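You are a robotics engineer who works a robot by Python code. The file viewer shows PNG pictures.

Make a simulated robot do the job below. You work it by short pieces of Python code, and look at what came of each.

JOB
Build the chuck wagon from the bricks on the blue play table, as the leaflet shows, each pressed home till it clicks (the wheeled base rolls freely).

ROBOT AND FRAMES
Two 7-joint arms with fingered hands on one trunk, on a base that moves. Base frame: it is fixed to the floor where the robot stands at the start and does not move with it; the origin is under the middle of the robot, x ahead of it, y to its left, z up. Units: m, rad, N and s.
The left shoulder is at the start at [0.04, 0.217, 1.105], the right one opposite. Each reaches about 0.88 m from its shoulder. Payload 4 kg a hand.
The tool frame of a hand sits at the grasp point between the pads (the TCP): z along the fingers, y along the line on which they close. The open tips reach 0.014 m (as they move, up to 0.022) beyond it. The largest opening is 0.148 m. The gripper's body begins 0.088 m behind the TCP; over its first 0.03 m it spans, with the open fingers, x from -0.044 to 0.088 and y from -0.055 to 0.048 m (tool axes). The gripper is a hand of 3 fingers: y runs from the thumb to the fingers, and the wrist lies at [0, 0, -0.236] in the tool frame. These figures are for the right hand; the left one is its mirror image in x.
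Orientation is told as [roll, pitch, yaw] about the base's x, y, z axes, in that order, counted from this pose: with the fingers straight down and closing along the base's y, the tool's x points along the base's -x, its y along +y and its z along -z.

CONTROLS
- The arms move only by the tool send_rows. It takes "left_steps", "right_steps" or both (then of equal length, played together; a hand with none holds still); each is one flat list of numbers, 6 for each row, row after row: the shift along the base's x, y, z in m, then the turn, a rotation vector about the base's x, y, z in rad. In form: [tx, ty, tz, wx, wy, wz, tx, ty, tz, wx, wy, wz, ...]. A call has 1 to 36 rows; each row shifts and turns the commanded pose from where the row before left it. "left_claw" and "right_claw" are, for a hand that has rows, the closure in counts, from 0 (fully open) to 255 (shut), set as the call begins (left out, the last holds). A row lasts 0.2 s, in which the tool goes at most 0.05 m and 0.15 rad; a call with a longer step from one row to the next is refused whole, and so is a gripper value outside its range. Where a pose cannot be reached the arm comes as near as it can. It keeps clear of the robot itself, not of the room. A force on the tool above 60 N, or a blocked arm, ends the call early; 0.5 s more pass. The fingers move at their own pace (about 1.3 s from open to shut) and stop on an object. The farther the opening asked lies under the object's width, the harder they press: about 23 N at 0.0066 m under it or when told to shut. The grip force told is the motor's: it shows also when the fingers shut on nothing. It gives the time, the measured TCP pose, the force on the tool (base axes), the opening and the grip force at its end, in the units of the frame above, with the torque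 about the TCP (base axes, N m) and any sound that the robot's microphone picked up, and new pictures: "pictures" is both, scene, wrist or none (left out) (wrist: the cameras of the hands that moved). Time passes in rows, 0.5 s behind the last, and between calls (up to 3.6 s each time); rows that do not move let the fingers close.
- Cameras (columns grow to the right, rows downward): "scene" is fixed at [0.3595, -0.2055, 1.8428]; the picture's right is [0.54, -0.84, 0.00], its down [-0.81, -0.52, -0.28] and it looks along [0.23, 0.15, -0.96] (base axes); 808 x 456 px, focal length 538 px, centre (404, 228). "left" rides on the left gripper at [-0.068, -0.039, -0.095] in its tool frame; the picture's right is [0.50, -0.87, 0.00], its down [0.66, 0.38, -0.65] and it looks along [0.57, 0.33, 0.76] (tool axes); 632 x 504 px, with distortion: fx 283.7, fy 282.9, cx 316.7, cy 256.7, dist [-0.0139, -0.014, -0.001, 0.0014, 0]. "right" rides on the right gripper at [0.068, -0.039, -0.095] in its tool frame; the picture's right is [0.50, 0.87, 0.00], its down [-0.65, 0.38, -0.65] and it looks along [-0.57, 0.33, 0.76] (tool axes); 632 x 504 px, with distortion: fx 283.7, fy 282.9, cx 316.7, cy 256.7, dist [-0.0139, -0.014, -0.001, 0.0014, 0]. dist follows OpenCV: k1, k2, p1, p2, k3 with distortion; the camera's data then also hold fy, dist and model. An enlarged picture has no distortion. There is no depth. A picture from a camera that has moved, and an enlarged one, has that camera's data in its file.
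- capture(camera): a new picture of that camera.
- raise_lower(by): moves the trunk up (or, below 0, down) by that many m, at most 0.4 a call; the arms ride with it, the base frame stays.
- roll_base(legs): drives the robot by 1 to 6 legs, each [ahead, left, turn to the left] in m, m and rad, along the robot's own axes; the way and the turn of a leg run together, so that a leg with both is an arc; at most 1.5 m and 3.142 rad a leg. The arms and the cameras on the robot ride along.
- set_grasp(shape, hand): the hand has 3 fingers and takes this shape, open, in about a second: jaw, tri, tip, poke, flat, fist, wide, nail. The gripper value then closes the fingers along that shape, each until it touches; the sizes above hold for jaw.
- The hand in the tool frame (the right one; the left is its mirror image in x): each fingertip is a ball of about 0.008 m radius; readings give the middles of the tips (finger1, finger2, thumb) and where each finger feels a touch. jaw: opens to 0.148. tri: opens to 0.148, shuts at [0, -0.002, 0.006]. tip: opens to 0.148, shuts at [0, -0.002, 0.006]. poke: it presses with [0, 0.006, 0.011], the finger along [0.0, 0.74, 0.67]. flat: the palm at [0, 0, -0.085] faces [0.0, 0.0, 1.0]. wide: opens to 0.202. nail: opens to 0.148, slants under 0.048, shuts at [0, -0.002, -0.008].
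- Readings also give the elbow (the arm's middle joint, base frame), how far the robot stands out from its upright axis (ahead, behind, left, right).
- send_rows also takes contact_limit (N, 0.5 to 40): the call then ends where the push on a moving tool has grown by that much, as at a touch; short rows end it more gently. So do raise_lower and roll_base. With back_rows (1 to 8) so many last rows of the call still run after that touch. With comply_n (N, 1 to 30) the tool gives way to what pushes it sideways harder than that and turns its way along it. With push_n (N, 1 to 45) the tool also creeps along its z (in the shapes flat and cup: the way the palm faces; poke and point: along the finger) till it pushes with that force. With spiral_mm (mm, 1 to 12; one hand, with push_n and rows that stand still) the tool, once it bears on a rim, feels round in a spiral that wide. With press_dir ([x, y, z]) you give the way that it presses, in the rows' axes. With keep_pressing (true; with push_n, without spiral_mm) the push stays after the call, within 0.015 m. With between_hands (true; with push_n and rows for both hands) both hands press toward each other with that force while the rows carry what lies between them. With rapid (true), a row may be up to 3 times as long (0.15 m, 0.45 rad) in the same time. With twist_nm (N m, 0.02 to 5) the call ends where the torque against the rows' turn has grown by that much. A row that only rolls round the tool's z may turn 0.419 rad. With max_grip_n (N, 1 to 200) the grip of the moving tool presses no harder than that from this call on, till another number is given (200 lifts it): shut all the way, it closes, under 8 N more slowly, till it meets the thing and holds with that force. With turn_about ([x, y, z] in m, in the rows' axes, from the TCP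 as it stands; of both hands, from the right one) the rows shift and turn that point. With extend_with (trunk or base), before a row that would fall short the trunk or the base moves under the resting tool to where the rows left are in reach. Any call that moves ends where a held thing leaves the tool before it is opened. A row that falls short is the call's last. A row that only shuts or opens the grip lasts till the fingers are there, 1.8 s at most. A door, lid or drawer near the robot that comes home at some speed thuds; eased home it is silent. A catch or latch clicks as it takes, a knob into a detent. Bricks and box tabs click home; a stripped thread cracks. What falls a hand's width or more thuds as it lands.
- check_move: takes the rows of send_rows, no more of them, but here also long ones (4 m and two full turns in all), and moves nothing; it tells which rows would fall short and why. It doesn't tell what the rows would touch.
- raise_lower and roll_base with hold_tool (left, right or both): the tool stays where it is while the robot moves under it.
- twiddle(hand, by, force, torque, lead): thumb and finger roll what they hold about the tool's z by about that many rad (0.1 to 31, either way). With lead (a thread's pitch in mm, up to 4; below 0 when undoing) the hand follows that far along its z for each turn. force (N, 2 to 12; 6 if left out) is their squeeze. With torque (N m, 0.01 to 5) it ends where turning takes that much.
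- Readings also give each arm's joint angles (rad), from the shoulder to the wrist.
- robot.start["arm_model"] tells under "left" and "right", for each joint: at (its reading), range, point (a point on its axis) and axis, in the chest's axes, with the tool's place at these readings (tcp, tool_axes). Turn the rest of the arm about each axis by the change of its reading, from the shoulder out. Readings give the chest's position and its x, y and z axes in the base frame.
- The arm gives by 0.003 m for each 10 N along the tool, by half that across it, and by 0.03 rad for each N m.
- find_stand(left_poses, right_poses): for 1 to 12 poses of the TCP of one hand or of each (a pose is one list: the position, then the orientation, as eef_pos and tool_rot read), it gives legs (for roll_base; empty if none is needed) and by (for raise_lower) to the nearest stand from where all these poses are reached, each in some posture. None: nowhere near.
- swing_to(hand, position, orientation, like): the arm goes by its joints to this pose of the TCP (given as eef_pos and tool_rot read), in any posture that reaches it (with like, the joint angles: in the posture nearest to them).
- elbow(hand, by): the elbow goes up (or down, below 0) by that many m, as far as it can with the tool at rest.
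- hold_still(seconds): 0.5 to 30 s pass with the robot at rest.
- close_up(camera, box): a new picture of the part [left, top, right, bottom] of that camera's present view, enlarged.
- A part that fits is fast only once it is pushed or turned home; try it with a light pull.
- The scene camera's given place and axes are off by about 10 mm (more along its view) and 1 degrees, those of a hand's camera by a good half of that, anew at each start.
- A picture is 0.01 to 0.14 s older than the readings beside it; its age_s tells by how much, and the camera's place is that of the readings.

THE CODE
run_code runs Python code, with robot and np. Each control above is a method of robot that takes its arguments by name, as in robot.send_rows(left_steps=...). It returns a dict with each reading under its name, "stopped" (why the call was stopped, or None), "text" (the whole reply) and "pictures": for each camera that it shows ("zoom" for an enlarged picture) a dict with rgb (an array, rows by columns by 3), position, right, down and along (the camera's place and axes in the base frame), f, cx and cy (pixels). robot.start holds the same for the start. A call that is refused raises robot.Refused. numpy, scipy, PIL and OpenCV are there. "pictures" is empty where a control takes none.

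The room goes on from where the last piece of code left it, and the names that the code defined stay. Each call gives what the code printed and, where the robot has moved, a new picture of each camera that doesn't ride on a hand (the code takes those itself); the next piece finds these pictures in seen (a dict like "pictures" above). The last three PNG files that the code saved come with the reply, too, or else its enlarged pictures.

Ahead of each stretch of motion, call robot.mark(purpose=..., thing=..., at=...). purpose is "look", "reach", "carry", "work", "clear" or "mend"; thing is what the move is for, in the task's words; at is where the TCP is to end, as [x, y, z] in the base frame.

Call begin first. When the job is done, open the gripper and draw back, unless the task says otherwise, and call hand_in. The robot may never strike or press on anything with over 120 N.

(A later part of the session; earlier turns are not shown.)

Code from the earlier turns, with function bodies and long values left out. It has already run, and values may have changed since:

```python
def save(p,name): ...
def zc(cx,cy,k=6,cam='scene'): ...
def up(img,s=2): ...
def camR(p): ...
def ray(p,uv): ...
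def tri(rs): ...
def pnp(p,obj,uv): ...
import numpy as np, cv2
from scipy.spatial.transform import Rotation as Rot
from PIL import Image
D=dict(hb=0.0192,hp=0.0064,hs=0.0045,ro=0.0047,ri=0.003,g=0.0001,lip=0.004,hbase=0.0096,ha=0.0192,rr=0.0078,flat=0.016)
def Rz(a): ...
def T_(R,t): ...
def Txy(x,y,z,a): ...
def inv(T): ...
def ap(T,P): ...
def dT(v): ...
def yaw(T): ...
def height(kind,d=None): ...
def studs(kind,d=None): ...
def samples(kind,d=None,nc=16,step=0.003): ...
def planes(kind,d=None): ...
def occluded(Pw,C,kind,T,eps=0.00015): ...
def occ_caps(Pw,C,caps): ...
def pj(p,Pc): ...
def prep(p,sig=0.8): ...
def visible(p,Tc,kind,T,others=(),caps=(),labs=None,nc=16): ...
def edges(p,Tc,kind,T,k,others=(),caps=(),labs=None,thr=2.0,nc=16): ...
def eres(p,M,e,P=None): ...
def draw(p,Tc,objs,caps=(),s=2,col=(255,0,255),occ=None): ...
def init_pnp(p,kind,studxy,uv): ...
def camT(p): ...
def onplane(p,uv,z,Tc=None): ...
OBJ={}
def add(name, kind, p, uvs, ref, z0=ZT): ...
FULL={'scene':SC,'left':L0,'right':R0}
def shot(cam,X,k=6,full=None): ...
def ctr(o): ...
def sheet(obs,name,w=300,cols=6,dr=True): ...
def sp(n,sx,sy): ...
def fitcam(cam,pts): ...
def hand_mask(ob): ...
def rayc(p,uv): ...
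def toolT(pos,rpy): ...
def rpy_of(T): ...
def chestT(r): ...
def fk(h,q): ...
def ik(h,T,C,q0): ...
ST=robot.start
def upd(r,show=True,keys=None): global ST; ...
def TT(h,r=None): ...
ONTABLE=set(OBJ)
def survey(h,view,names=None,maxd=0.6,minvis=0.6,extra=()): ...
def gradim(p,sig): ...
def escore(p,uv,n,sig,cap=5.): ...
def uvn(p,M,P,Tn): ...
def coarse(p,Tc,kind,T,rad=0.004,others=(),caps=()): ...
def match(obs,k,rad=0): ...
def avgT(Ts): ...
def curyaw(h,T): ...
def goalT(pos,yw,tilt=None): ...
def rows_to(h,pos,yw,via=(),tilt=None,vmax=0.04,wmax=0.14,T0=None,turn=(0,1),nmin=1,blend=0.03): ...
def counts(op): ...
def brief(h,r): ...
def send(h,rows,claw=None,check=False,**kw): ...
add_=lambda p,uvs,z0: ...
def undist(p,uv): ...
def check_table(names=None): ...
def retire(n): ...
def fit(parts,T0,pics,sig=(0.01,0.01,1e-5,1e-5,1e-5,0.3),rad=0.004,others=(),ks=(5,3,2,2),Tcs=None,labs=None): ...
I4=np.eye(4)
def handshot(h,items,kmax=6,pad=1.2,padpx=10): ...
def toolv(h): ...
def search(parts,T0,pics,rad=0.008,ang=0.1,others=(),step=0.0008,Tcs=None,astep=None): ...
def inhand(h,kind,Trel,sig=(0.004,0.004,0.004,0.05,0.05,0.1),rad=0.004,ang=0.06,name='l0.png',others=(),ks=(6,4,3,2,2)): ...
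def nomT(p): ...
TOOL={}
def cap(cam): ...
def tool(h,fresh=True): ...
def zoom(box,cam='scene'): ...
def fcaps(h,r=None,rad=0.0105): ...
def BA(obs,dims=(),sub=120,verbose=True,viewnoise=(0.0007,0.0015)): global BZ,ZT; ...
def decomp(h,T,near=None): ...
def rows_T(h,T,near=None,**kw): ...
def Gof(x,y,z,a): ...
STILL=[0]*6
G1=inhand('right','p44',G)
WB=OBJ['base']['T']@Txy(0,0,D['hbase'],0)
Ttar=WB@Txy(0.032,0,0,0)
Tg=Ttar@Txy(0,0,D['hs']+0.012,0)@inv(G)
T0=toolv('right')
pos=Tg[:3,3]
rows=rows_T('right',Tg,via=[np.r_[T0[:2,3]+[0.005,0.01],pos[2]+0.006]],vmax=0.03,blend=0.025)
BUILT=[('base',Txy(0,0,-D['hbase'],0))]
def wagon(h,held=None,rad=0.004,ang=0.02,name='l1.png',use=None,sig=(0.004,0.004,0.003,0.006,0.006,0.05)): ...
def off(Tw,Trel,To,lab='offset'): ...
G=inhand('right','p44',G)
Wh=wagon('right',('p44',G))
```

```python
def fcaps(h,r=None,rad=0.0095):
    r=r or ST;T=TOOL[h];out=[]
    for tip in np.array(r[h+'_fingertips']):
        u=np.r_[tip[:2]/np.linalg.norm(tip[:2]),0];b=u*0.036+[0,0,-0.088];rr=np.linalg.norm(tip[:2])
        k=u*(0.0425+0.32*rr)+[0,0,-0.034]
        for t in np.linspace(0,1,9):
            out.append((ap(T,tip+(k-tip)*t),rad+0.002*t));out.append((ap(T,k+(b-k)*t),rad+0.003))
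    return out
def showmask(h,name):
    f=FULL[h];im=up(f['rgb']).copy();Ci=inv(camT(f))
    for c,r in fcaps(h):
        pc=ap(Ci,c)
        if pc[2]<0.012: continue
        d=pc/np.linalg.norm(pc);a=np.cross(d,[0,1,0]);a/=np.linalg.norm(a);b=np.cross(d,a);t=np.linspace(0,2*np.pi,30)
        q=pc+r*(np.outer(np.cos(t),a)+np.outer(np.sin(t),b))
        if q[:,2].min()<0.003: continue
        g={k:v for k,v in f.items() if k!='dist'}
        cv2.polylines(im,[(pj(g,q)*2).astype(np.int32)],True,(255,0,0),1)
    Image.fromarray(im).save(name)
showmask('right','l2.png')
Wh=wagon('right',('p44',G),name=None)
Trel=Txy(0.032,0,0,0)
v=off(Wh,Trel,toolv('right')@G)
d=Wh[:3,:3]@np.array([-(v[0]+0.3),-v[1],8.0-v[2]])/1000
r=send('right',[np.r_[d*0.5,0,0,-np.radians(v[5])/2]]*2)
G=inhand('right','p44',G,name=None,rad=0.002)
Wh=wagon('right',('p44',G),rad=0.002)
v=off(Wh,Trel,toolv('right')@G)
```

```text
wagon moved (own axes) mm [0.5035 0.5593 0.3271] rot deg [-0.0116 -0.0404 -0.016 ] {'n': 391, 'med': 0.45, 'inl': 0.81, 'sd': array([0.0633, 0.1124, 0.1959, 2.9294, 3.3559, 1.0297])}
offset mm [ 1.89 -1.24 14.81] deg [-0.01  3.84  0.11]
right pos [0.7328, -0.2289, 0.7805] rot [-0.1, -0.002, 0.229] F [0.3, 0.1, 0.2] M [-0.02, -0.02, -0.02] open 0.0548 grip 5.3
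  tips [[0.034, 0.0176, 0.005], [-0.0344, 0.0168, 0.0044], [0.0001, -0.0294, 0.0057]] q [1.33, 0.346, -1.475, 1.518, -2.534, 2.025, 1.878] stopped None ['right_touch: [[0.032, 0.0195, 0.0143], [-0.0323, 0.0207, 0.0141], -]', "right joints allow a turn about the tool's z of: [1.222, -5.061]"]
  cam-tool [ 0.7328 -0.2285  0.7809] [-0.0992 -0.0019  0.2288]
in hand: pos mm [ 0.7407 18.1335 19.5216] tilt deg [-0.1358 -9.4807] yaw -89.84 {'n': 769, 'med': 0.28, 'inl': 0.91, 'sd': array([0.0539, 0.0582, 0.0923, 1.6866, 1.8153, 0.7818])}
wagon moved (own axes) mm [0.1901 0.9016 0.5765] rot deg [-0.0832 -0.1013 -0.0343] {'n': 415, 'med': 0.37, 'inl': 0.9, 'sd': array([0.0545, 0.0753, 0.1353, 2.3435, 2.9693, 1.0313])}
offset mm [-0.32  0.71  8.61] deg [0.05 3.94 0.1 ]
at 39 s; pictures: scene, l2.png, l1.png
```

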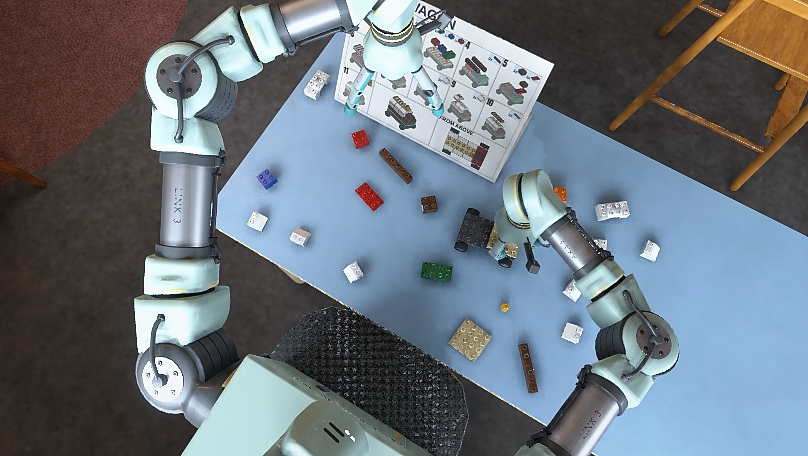

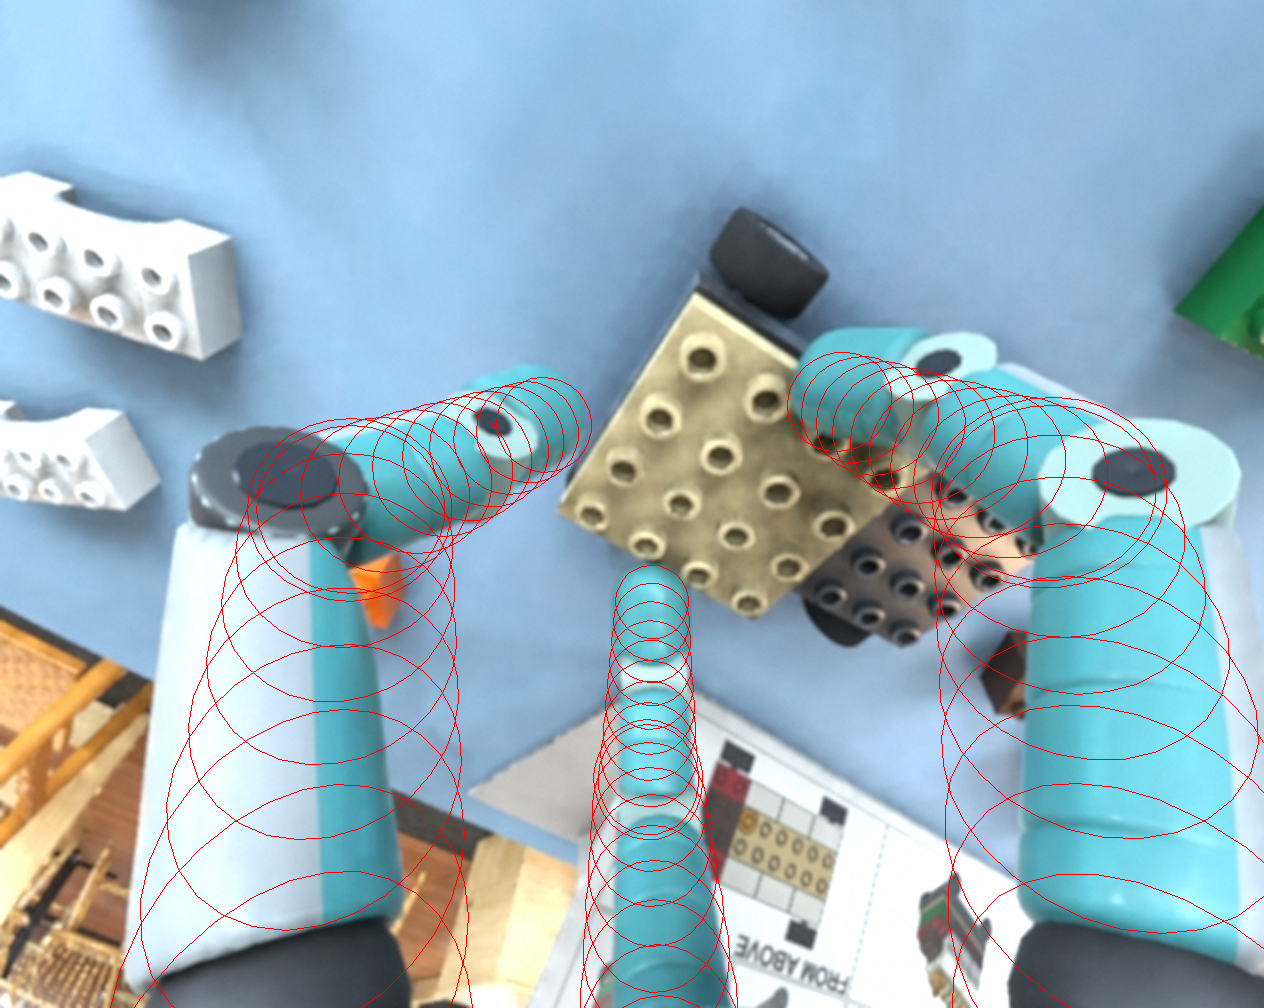

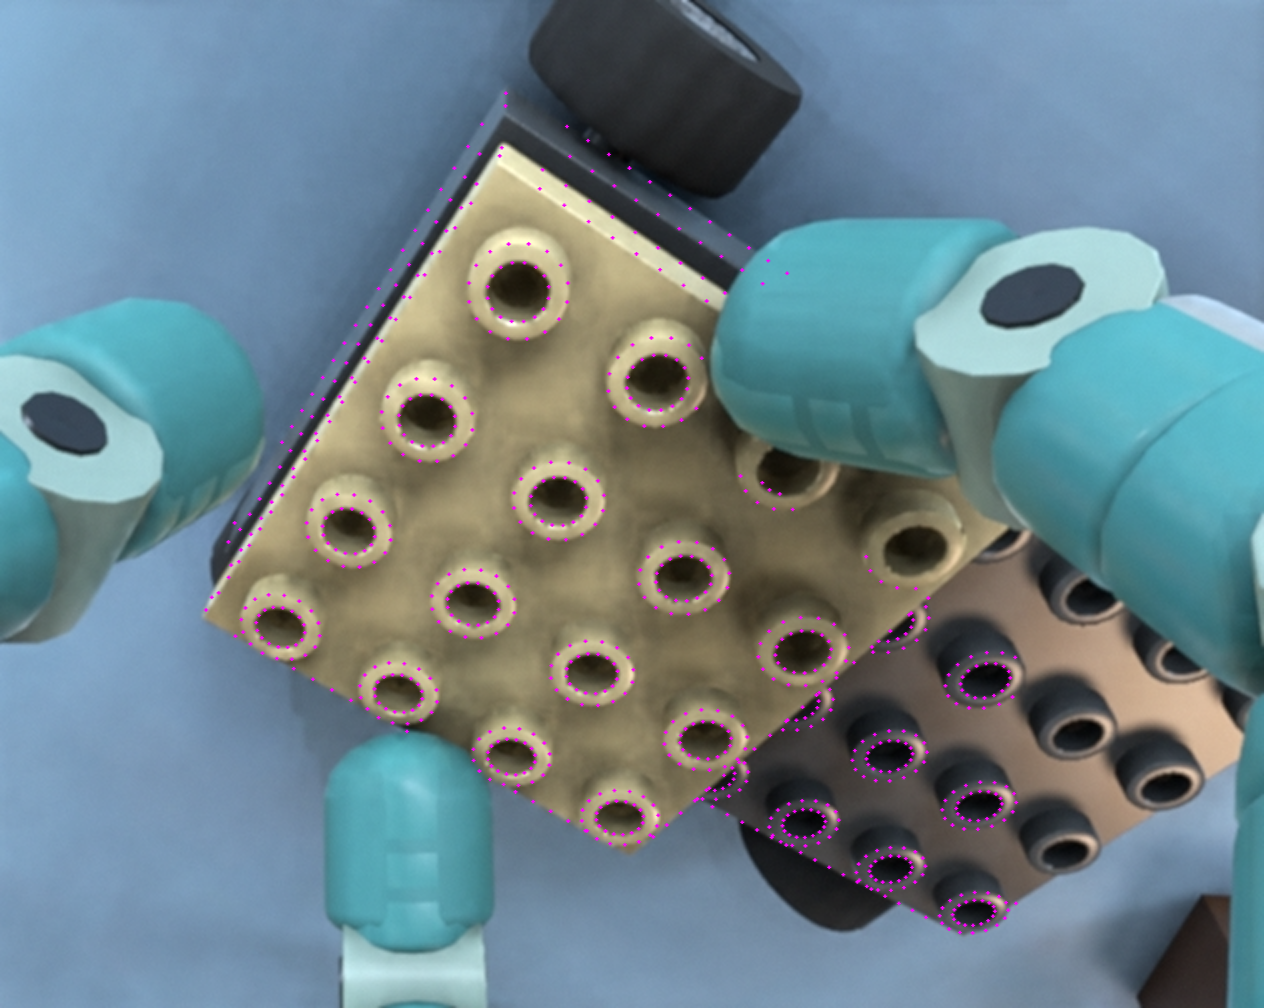

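```python
def fcaps(h,r=None,rad=0.0098):
    r=r or ST;T=TOOL[h];out=[]
    for tip in np.array(r[h+'_fingertips']):
        u=np.r_[tip[:2]/np.linalg.norm(tip[:2]),0];b=u*0.038+[0,0,-0.088];rr=np.linalg.norm(tip[:2])
        k=u*(0.0515+0.24*rr)+[0,0,-0.034];tp=tip+u*0.002+[0,0,0.001]
        for t in np.linspace(0,1,9):
            out.append((ap(T,tp+(k-tp)*t+u*0.003*np.sin(np.pi*t)),rad+0.001*t));out.append((ap(T,k+(b-k)*t),rad+0.001))
    return out
d=Wh[:3,:3]@np.array([-(v[0]+0.3),-v[1]*0.85,-1.5])/1000
rows=[np.r_[d,0,0,-np.radians(v[5])]]+[[0,0,-0.0008,0,0,0]]*12
r=send('right',rows,contact_limit=3)
G=inhand('right','p44',G,name=None,rad=0.002,sig=(0.004,0.004,0.004,0.1,0.1,0.1),ks=(12,8,5,3,2,2))
Wh=wagon('right',('p44',G),rad=0.002)
v=off(Wh,Trel,toolv('right')@G)
```

```text
right pos [0.7318, -0.2287, 0.7762] rot [-0.099, -0.002, 0.23] F [-1.0, 0.1, 1.6] M [0.0, -0.03, 0.03] open 0.0546 grip 4.7
  tips [[0.035, 0.0167, 0.0057], [-0.0344, 0.0168, 0.0044], [0.0001, -0.0294, 0.0057]] q [1.319, 0.344, -1.477, 1.515, -2.538, 2.016, 1.88] stopped stopped in row 9 (right hand): the force on the tool changed by as much as was asked; the commanded pose now lies on the row's line, as far along as the tool got ['right_touch: [[0.0324, 0.0185, 0.0138], [-0.0322, 0.0205, 0.0141], -]', "right joints allow a turn about the tool's z of: [1.222, -5.236]", "stopped in row 9 (right hand): the force on the tool changed by as much as was asked; the commanded pose now lies on the row's line, as far along as the tool got"]
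  cam-tool [ 0.7318 -0.2282  0.7763] [-0.0985 -0.0016  0.23  ]
in hand: pos mm [ 0.978  17.4873 19.1961] tilt deg [-0.1828 -5.6661] yaw -89.8 {'n': 830, 'med': 0.3, 'inl': 0.92, 'sd': array([0.0447, 0.0536, 0.08  , 1.5169, 1.4814, 0.7448])}
wagon moved (own axes) mm [-0.425   0.6945  0.7011] rot deg [ 0.0113 -0.0822  0.0068] {'n': 681, 'med': 0.38, 'inl': 0.86, 'sd': array([0.0416, 0.092 , 0.1192, 1.5495, 1.8301, 0.91  ])}
offset mm [ 0.42 -0.2   4.28] deg [-0.11  0.12  0.08]
at 41 s; pictures: scene, l1.png
```

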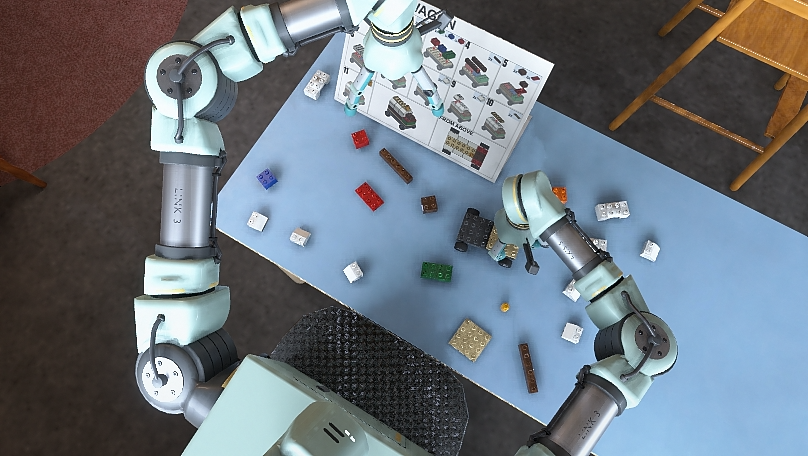

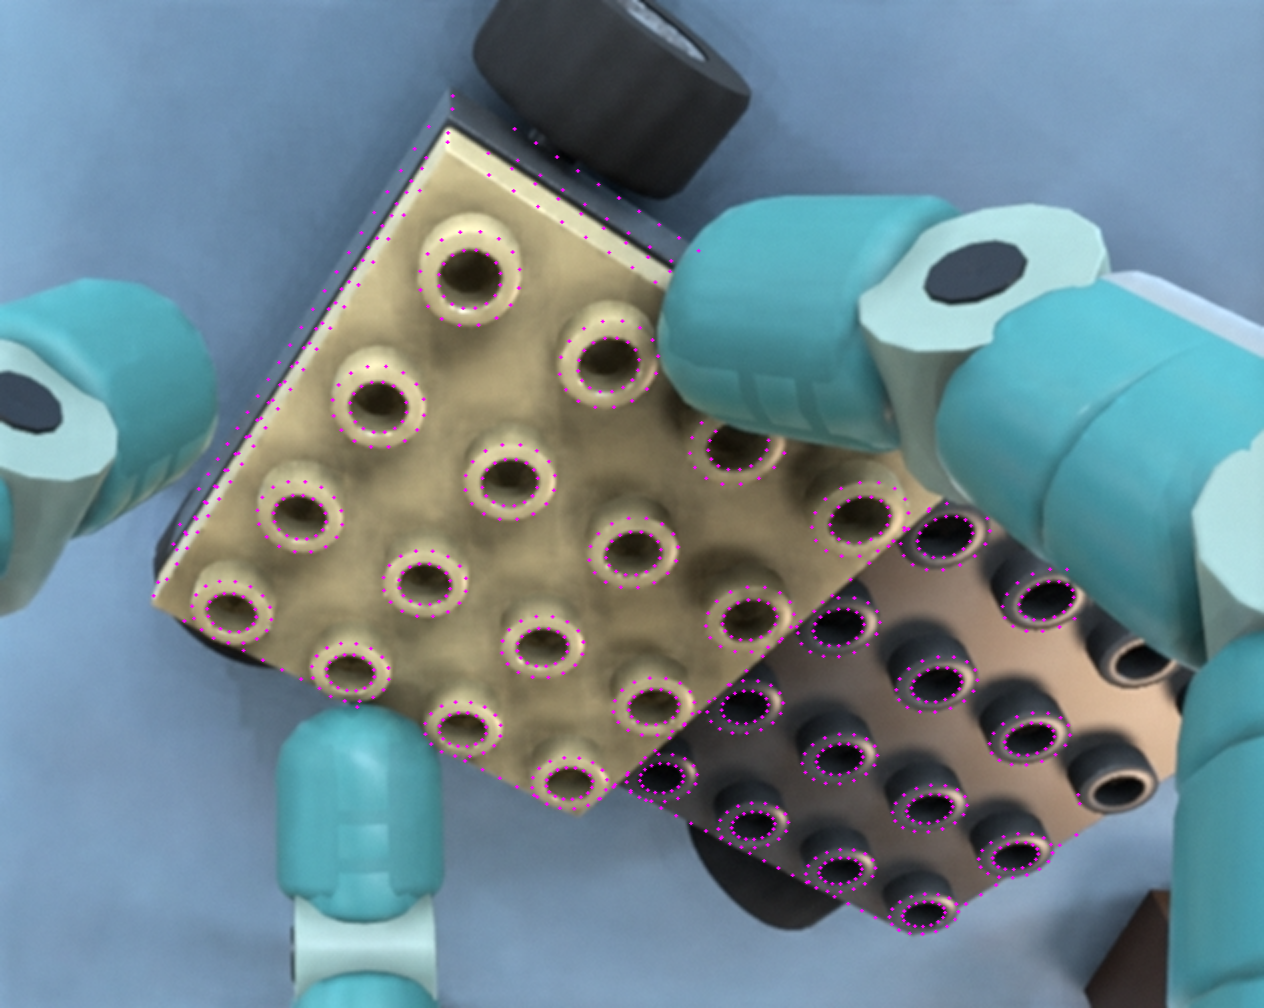

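```python
robot.mark(purpose='work',thing='press the first tan plate home',at=[0.7318,-0.2285,0.772])
d=Wh[:3,:3]@np.array([-v[0]*0.8,-v[1]*0.8,-0.5])/1000
rows=[np.r_[d,0,0,0]]+[[0,0,-0.001,0,0,0]]*11
r=send('right',rows,contact_limit=16)
G=inhand('right','p44',G,name=None,rad=0.002,sig=(0.004,0.004,0.004,0.1,0.1,0.1),ks=(12,8,5,3,2,2))
Wh=wagon('right',('p44',G),rad=0.002)
v=off(Wh,Trel,toolv('right')@G)
```

```text
right pos [0.7313, -0.226, 0.7738] rot [-0.084, -0.003, 0.232] F [0.4, -0.3, 3.1] M [0.0, 0.01, -0.01] open 0.0547 grip 5.0
  tips [[0.0354, 0.0153, 0.0046], [-0.0344, 0.0161, 0.0058], [0.0001, -0.0294, 0.0057]] q [1.312, 0.344, -1.47, 1.513, -2.532, 2.004, 1.881] stopped stopped in row 12 (right hand): the force on the tool changed by as much as was asked; the commanded pose now lies on the row's line, as far along as the tool got ['right_touch: [[0.0322, 0.0179, 0.0122], [-0.0312, 0.0186, 0.0133], -]', "right joints allow a turn about the tool's z of: [1.222, -5.236]", "stopped in row 12 (right hand): the force on the tool changed by as much as was asked; the commanded pose now lies on the row's line, as far along as the tool got"]
  cam-tool [ 0.7313 -0.2256  0.7741] [-0.0853 -0.0032  0.2316]
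in hand: pos mm [ 1.565  16.3697 18.1365] tilt deg [-0.2205 -4.9881] yaw -89.74 {'n': 830, 'med': 0.29, 'inl': 0.92, 'sd': array([0.0424, 0.0516, 0.0752, 1.4661, 1.4356, 0.7178])}
wagon moved (own axes) mm [-2.3868  0.2034  0.1635] rot deg [0.0095 0.0207 0.0468] {'n': 683, 'med': 0.4, 'inl': 0.86, 'sd': array([0.0412, 0.0901, 0.1161, 1.5399, 1.7883, 0.862 ])}
offset mm [ 0.42 -0.24  4.03] deg [-0.05  0.09  0.07]
at 44 s; pictures: scene, l1.png
```

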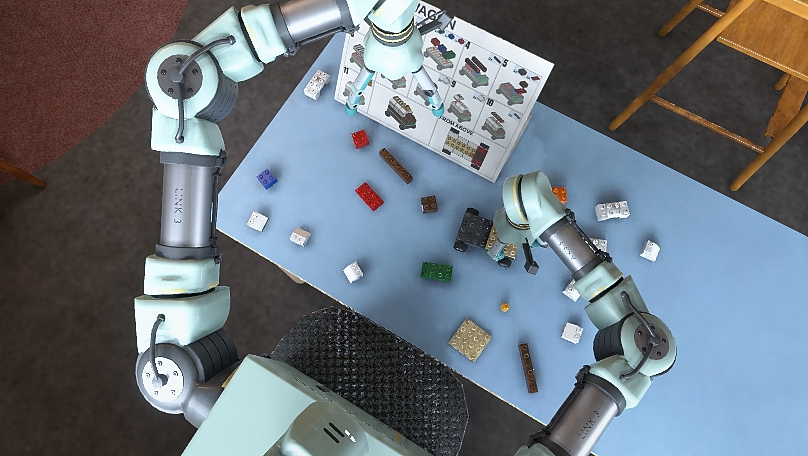

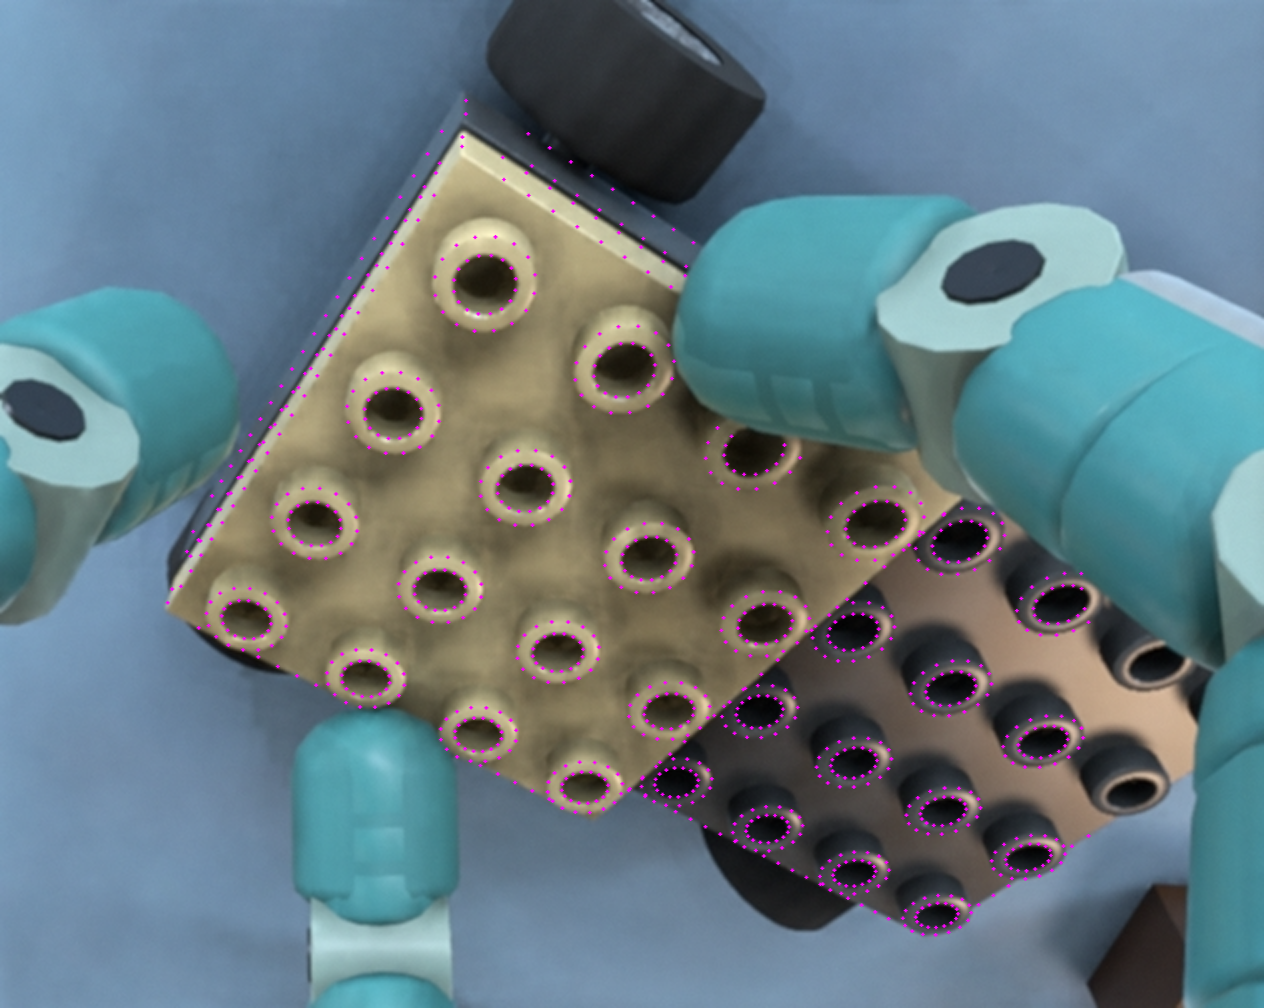

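```python
r=send('right',[STILL]*10,push_n=30,press_dir=[0,0,-1],max_grip_n=10)
print(r.get('right_mean force'))
G=inhand('right','p44',G,name=None,rad=0.003,sig=(0.004,0.004,0.004,0.1,0.1,0.1),ks=(12,8,5,3,2,2))
Wh=wagon('right',('p44',G),rad=0.005)
v=off(Wh,Trel,toolv('right')@G)
```

```text
right pos [0.731, -0.2238, 0.7754] rot [-0.079, -0.004, 0.227] F [-4.0, -0.9, 30.3] M [0.47, 0.29, 0.09] open 0.0524 grip 0.1
  tips [[0.0346, 0.0184, 0.0071], [-0.0329, 0.0194, 0.0071], [0.0002, -0.0326, 0.0064]] q [1.309, 0.339, -1.464, 1.496, -2.527, 1.998, 1.874] stopped None ['right_touch: [[0.0314, 0.0205, 0.0142], [-0.0311, 0.02, 0.0145], -]', "right joints allow a turn about the tool's z of: [1.222, -5.236]"]
  cam-tool [ 0.7313 -0.2243  0.7749] [-0.0793 -0.0035  0.2268]
[-2.04, -0.38, 26.55]
in hand: pos mm [ 1.5549 19.3838 18.9366] tilt deg [-0.0748 -4.7488] yaw -90.01 {'n': 817, 'med': 0.3, 'inl': 0.91, 'sd': array([0.0435, 0.0558, 0.0787, 1.4986, 1.4669, 0.7379])}
wagon moved (own axes) mm [-0.5328 -0.1247 -0.9429] rot deg [-0.1381  0.166   1.8531] {'n': 451, 'med': 0.96, 'inl': 0.52, 'sd': array([0.113 , 0.2257, 0.2897, 3.5846, 4.1848, 2.0827])}
offset mm [-5.77 -0.42  5.04] deg [ 0.27  0.04 -1.75]
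at 47 s; pictures: scene, l1.png
```

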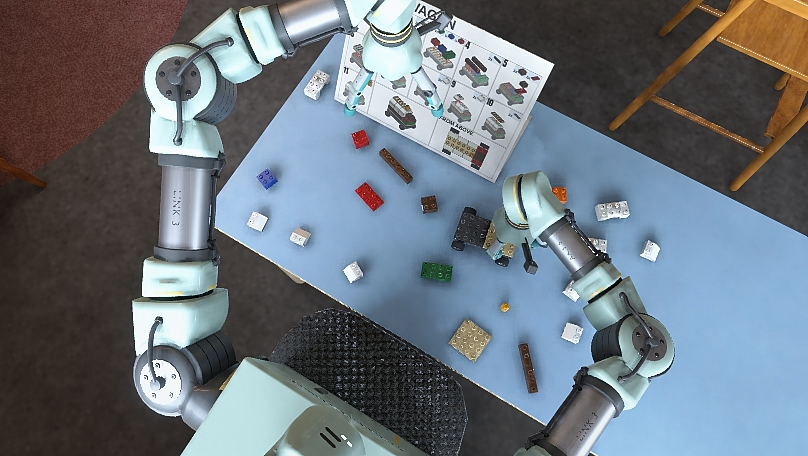

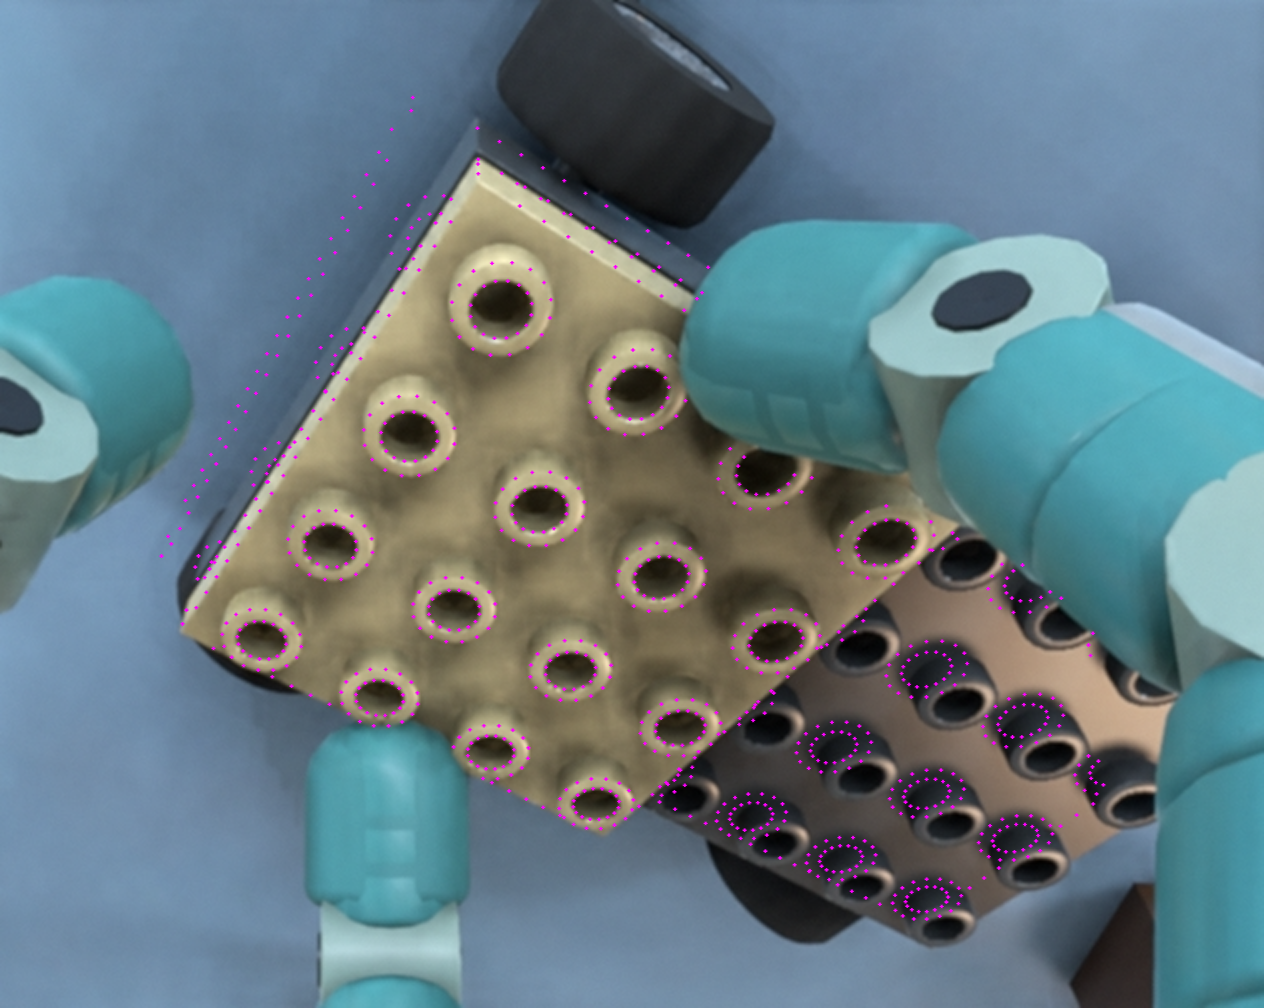

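```python
WB=toolv('right')@G@inv(Txy(0.0324,-0.0002,0.004,0))
WB=Txy(WB[0,3],WB[1,3],WB[2,3],yaw(WB))
Wh=wagon('right',('p44',G),rad=0.002,name='l0.png')
v=off(Wh,Trel,toolv('right')@G)
Tp=toolv('right')@G
z=shot('right',ap(Tp,[0.026,-0.026,0]));Image.fromarray(up(z['rgb'])).save('l1.png')
cap('scene');z=shot('scene',ap(Wh,[0,0,0]));Image.fromarray(draw(z,camT(z),[('base',Wh@BUILT[0][1]),('p44',Tp)])).save('l2.png')
```

```text
wagon moved (own axes) mm [-0.0289  0.1124  0.1126] rot deg [ 0.0564 -0.0038 -0.1325] {'n': 668, 'med': 0.39, 'inl': 0.86, 'sd': array([0.0417, 0.0964, 0.1209, 1.5365, 1.7917, 0.842 ])}
offset mm [ 0.44 -0.24  3.77] deg [0.07 0.21 0.13]
at 47 s; pictures: l0.png, l1.png, l2.png
```

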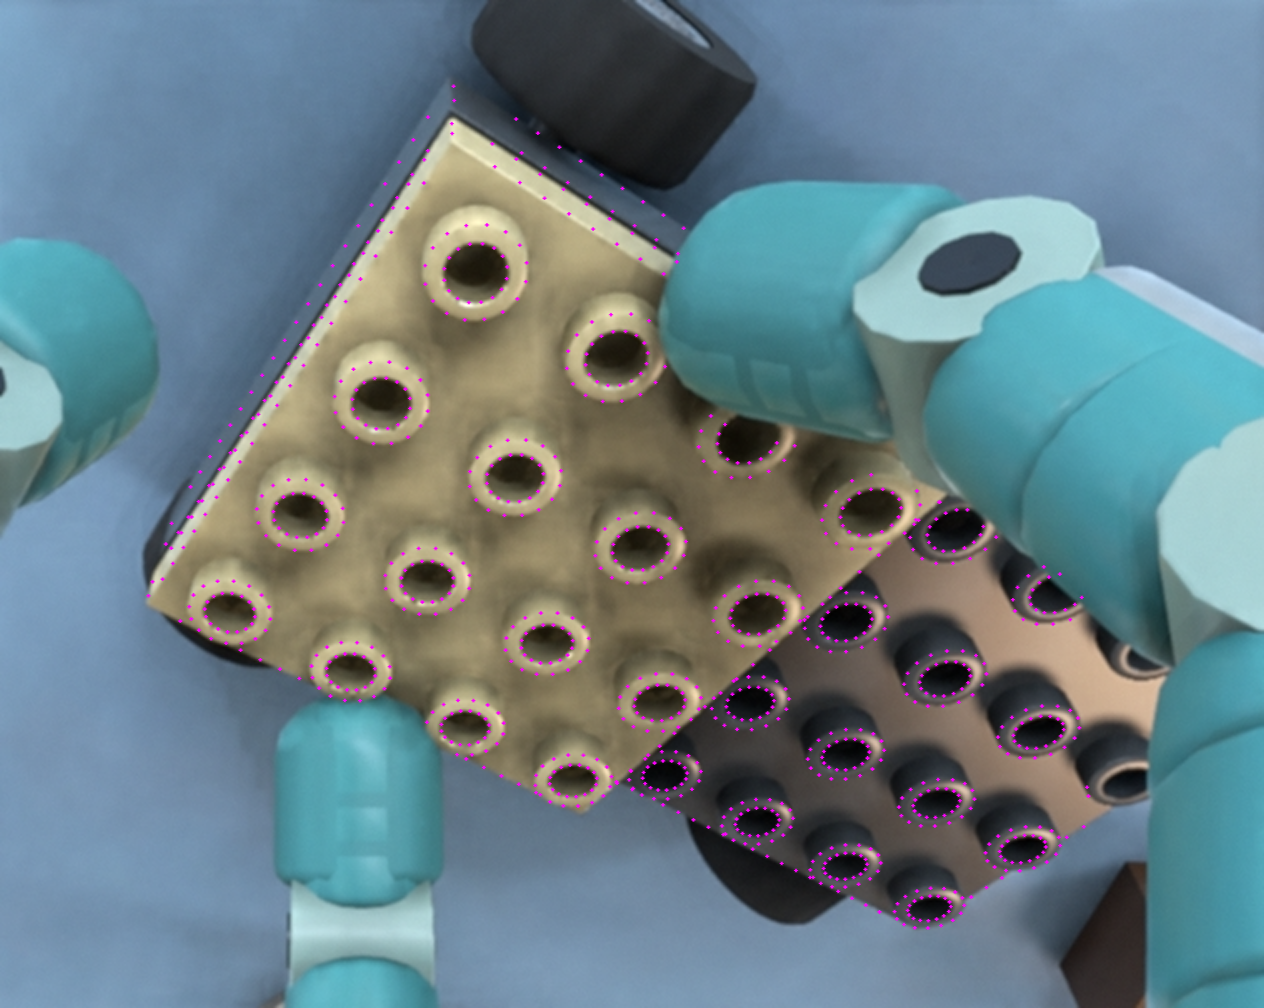

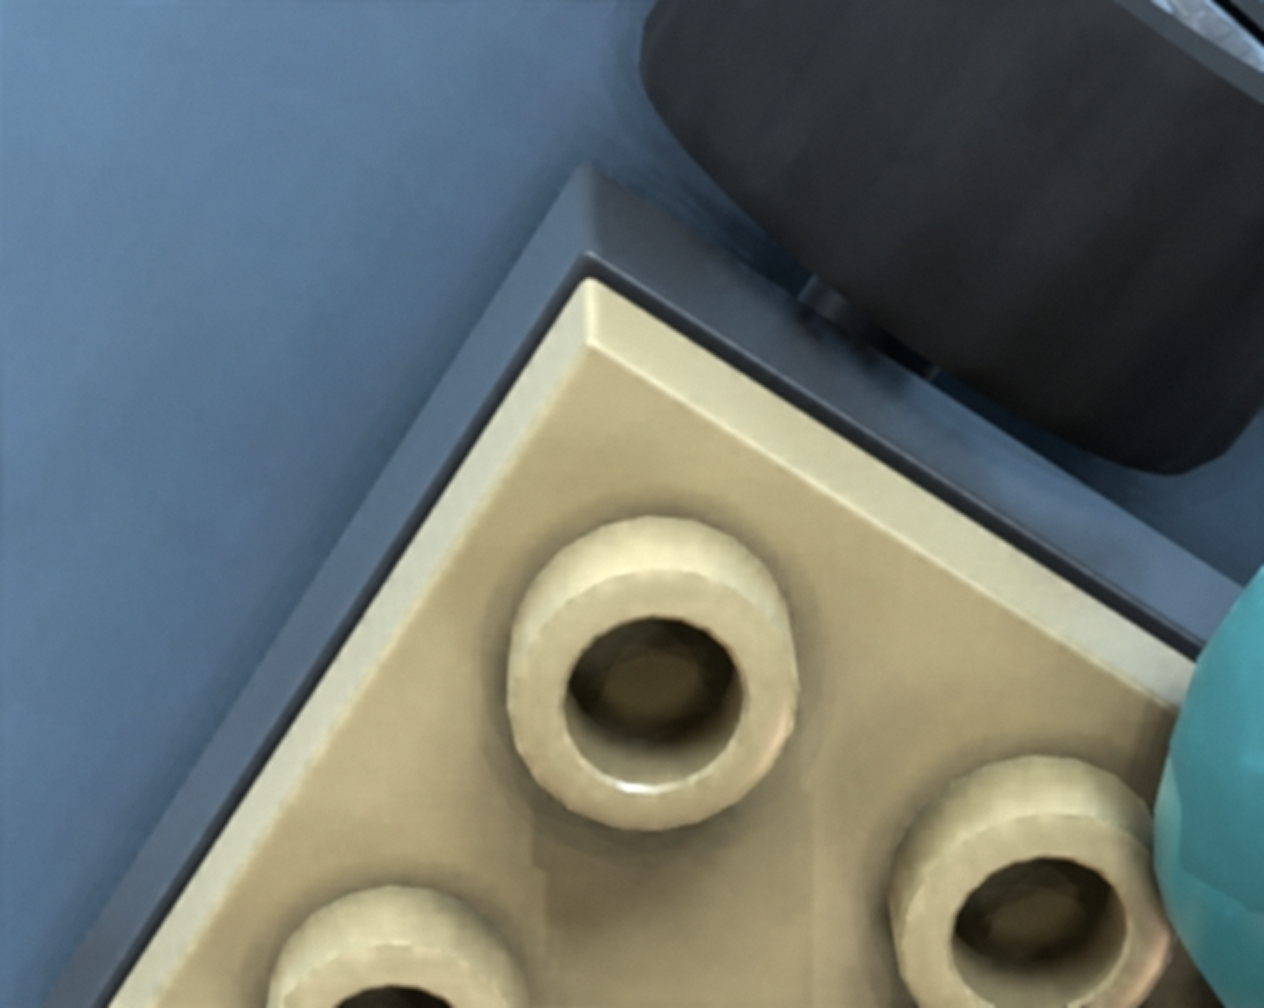

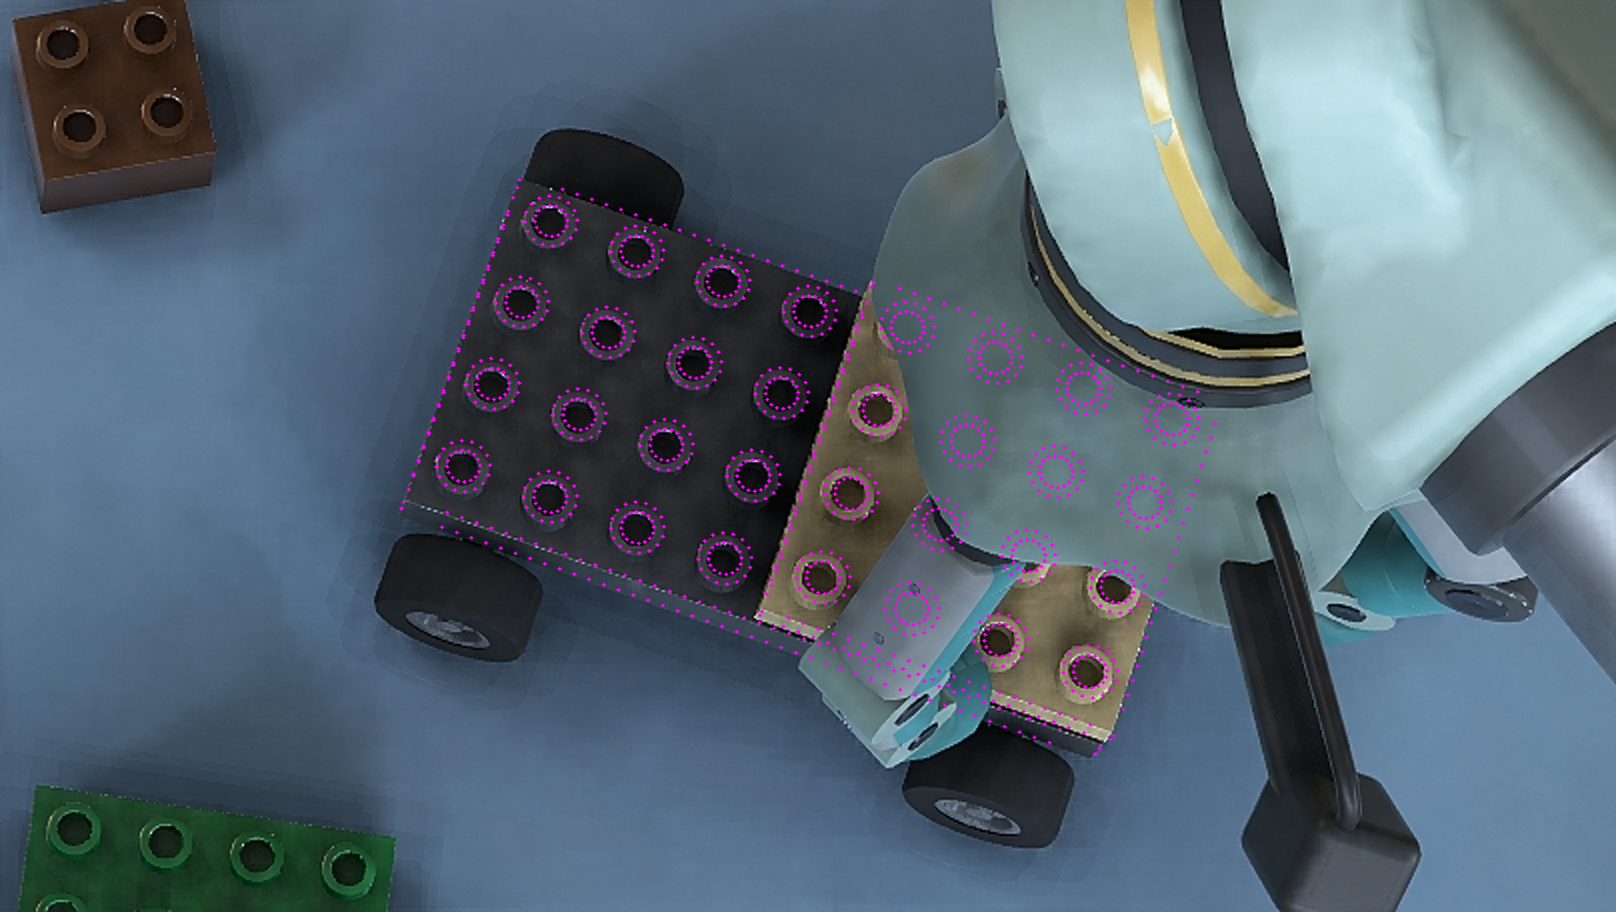

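```python
WB=Txy(*Wh[:3,3],yaw(Wh))
def both(h,kind,Trel,name='l1.png',follow=True,rad=0.003,gs=0.1):
    global G,Wh,WB,v
    G=inhand(h,kind,G,name=None,rad=rad,sig=(0.004,0.004,0.004,gs,gs,0.1),ks=(12,8,5,3,2,2))
    if follow:
        d=(inv(WB@Trel)@toolv(h)@G)[0,3]-v[0]/1000;WB=WB@Txy(d,0,0,0)
    Wh=wagon(h,(kind,G),rad=rad,name=name);WB=Txy(*Wh[:3,3],yaw(Wh))
    v=off(Wh,Trel,toolv(h)@G)
r=send('right',[STILL]*8,push_n=44,press_dir=[0,0,-1])
print(r.get('right_mean force'))
both('right','p44',Trel)
```

```text
right pos [0.7318, -0.2232, 0.771] rot [-0.069, -0.004, 0.229] F [-6.5, -1.0, 44.5] M [0.65, 0.43, 0.14] open 0.0535 grip 0.1
  tips [[0.0351, 0.0167, 0.0059], [-0.0335, 0.017, 0.0058], [0.0002, -0.0326, 0.0064]] q [1.299, 0.337, -1.459, 1.484, -2.524, 1.983, 1.869] stopped None ['right_touch: [[0.0325, 0.0187, 0.0133], [-0.0308, 0.0188, 0.0132], -]', "right joints allow a turn about the tool's z of: [1.222, -5.236]", 'heard: click']
  cam-tool [ 0.7315 -0.2233  0.7711] [-0.0699 -0.003   0.229 ]
[-5.54, -1.29, 40.07]
in hand: pos mm [ 1.4825 17.5975 18.1145] tilt deg [ 0.0179 -4.1127] yaw -89.9 {'n': 826, 'med': 0.3, 'inl': 0.91, 'sd': array([0.0416, 0.0524, 0.0739, 1.435 , 1.4252, 0.7275])}
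wagon moved (own axes) mm [0.4811 0.1569 0.5674] rot deg [-0.0858 -0.0673  0.0926] {'n': 684, 'med': 0.32, 'inl': 0.91, 'sd': array([0.0331, 0.0671, 0.0905, 1.3873, 1.6541, 0.6954])}
offset mm [-0.04  0.04  0.44] deg [0.28 0.18 0.06]
at 49 s; pictures: scene, l1.png
```

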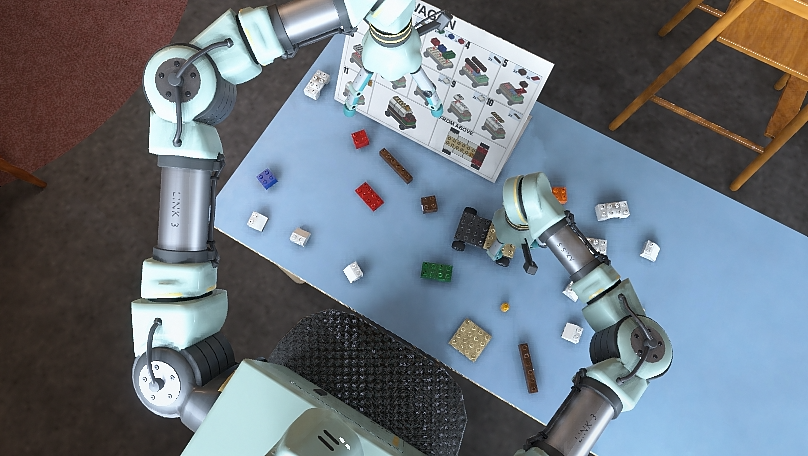

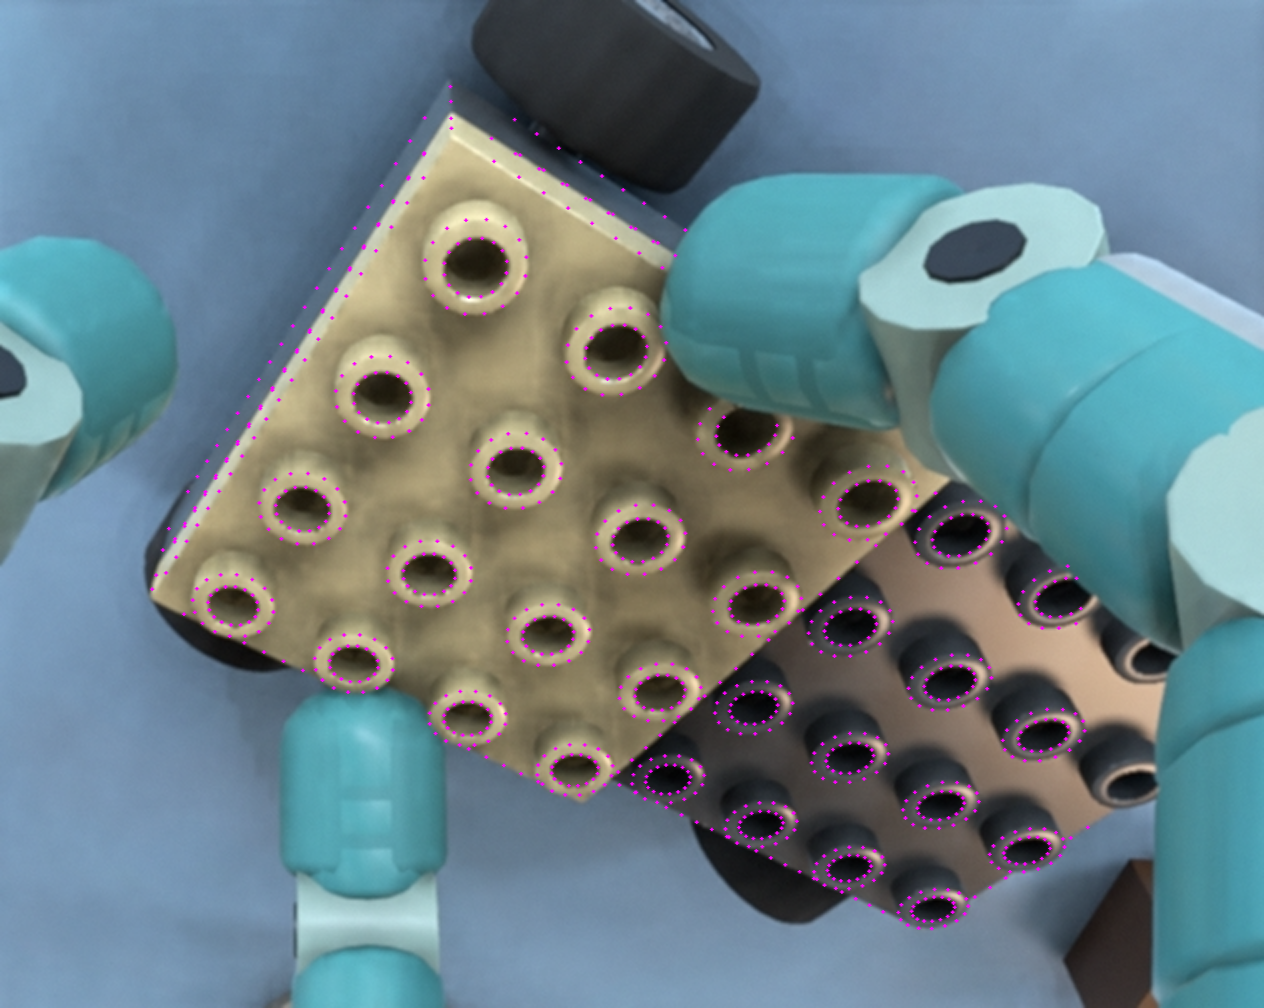

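```python
EPS=0.0004;HP=0.0064;HB=0.0192
BUILT.append(('p44',Txy(0.032,0,EPS,0)))
robot.mark(purpose='clear',thing='first tan plate',at=[0.7315,-0.2233,0.80])
r=send('right',[STILL]*4,push_n=2,press_dir=[0,0,-1])
def locate(n,rad=0.003,name=None):
    o=OBJ[n];cap('scene');p=shot('scene',ctr(o))
    T,sc=search([(o['kind'],I4)],o['T'],[p],rad,0.05 if o['kind']!='round' else 0)
    T,info=fit([(o['kind'],I4)],T,[p],rad=0,sig=(0.01,0.01,1e-5,1e-5,1e-5,0.3 if o['kind']!='round' else 1e-5))
    print(n,'scene: moved',((T[:3,3]-o['T'][:3,3])*1000).round(1),'yaw',round(np.degrees(yaw(T)),1),'score',round(float(sc),2),info['med'],info['inl'])
    if name: Image.fromarray(draw(p,camT(p),[(o['kind'],T)])).save(name)
    return T
Tp=locate('pB')
Tp=Tp@Txy(0,0,0,0)
Tg=Tp@inv(Gof(0.4,23.2,42,-90));print(decomp('right',Tg))
T0=toolv('right')
rows=rows_T('right',Tg,via=[T0[:3,3]+[0,0,0.035],Tg[:3,3]+[0.02,0,0.03]],turn=(0.15,0.95))
send('right',rows,check=True)
```

```text
right pos [0.7331, -0.2273, 0.7746] rot [-0.095, 0.0, 0.225] F [1.9, -0.1, 5.5] M [0.13, 0.18, 0.03] open 0.0522 grip 0.1
  tips [[0.0255, 0.0368, 0.0061], [-0.0367, 0.0145, 0.0077], [0.0002, -0.0326, 0.0064]] q [1.318, 0.34, -1.478, 1.504, -2.532, 2.005, 1.883] stopped None ['right_touch: [[0.023, 0.0392, 0.0129], [-0.0346, 0.0168, 0.0167], -]', "right joints allow a turn about the tool's z of: [1.222, -5.236]"]
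  cam-tool [ 0.7335 -0.2271  0.7745] [-0.0941  0.0012  0.2255]
pB scene: moved [ 0. -0.  0.] yaw -93.9 score 0.69 0.24 0.97
(array([ 0.515 , -0.2843,  0.7608]), np.float64(-0.0682409296374002), array([ 0., -0.,  0.]))
check: every row is in reach
right fingertips at the last pose, as now bent (base frame): [[0.506, -0.293, 0.766], [0.536, -0.25, 0.756], [0.513, -0.318, 0.752]]
at 53 s; pictures: scene, 232_zoom.png
```

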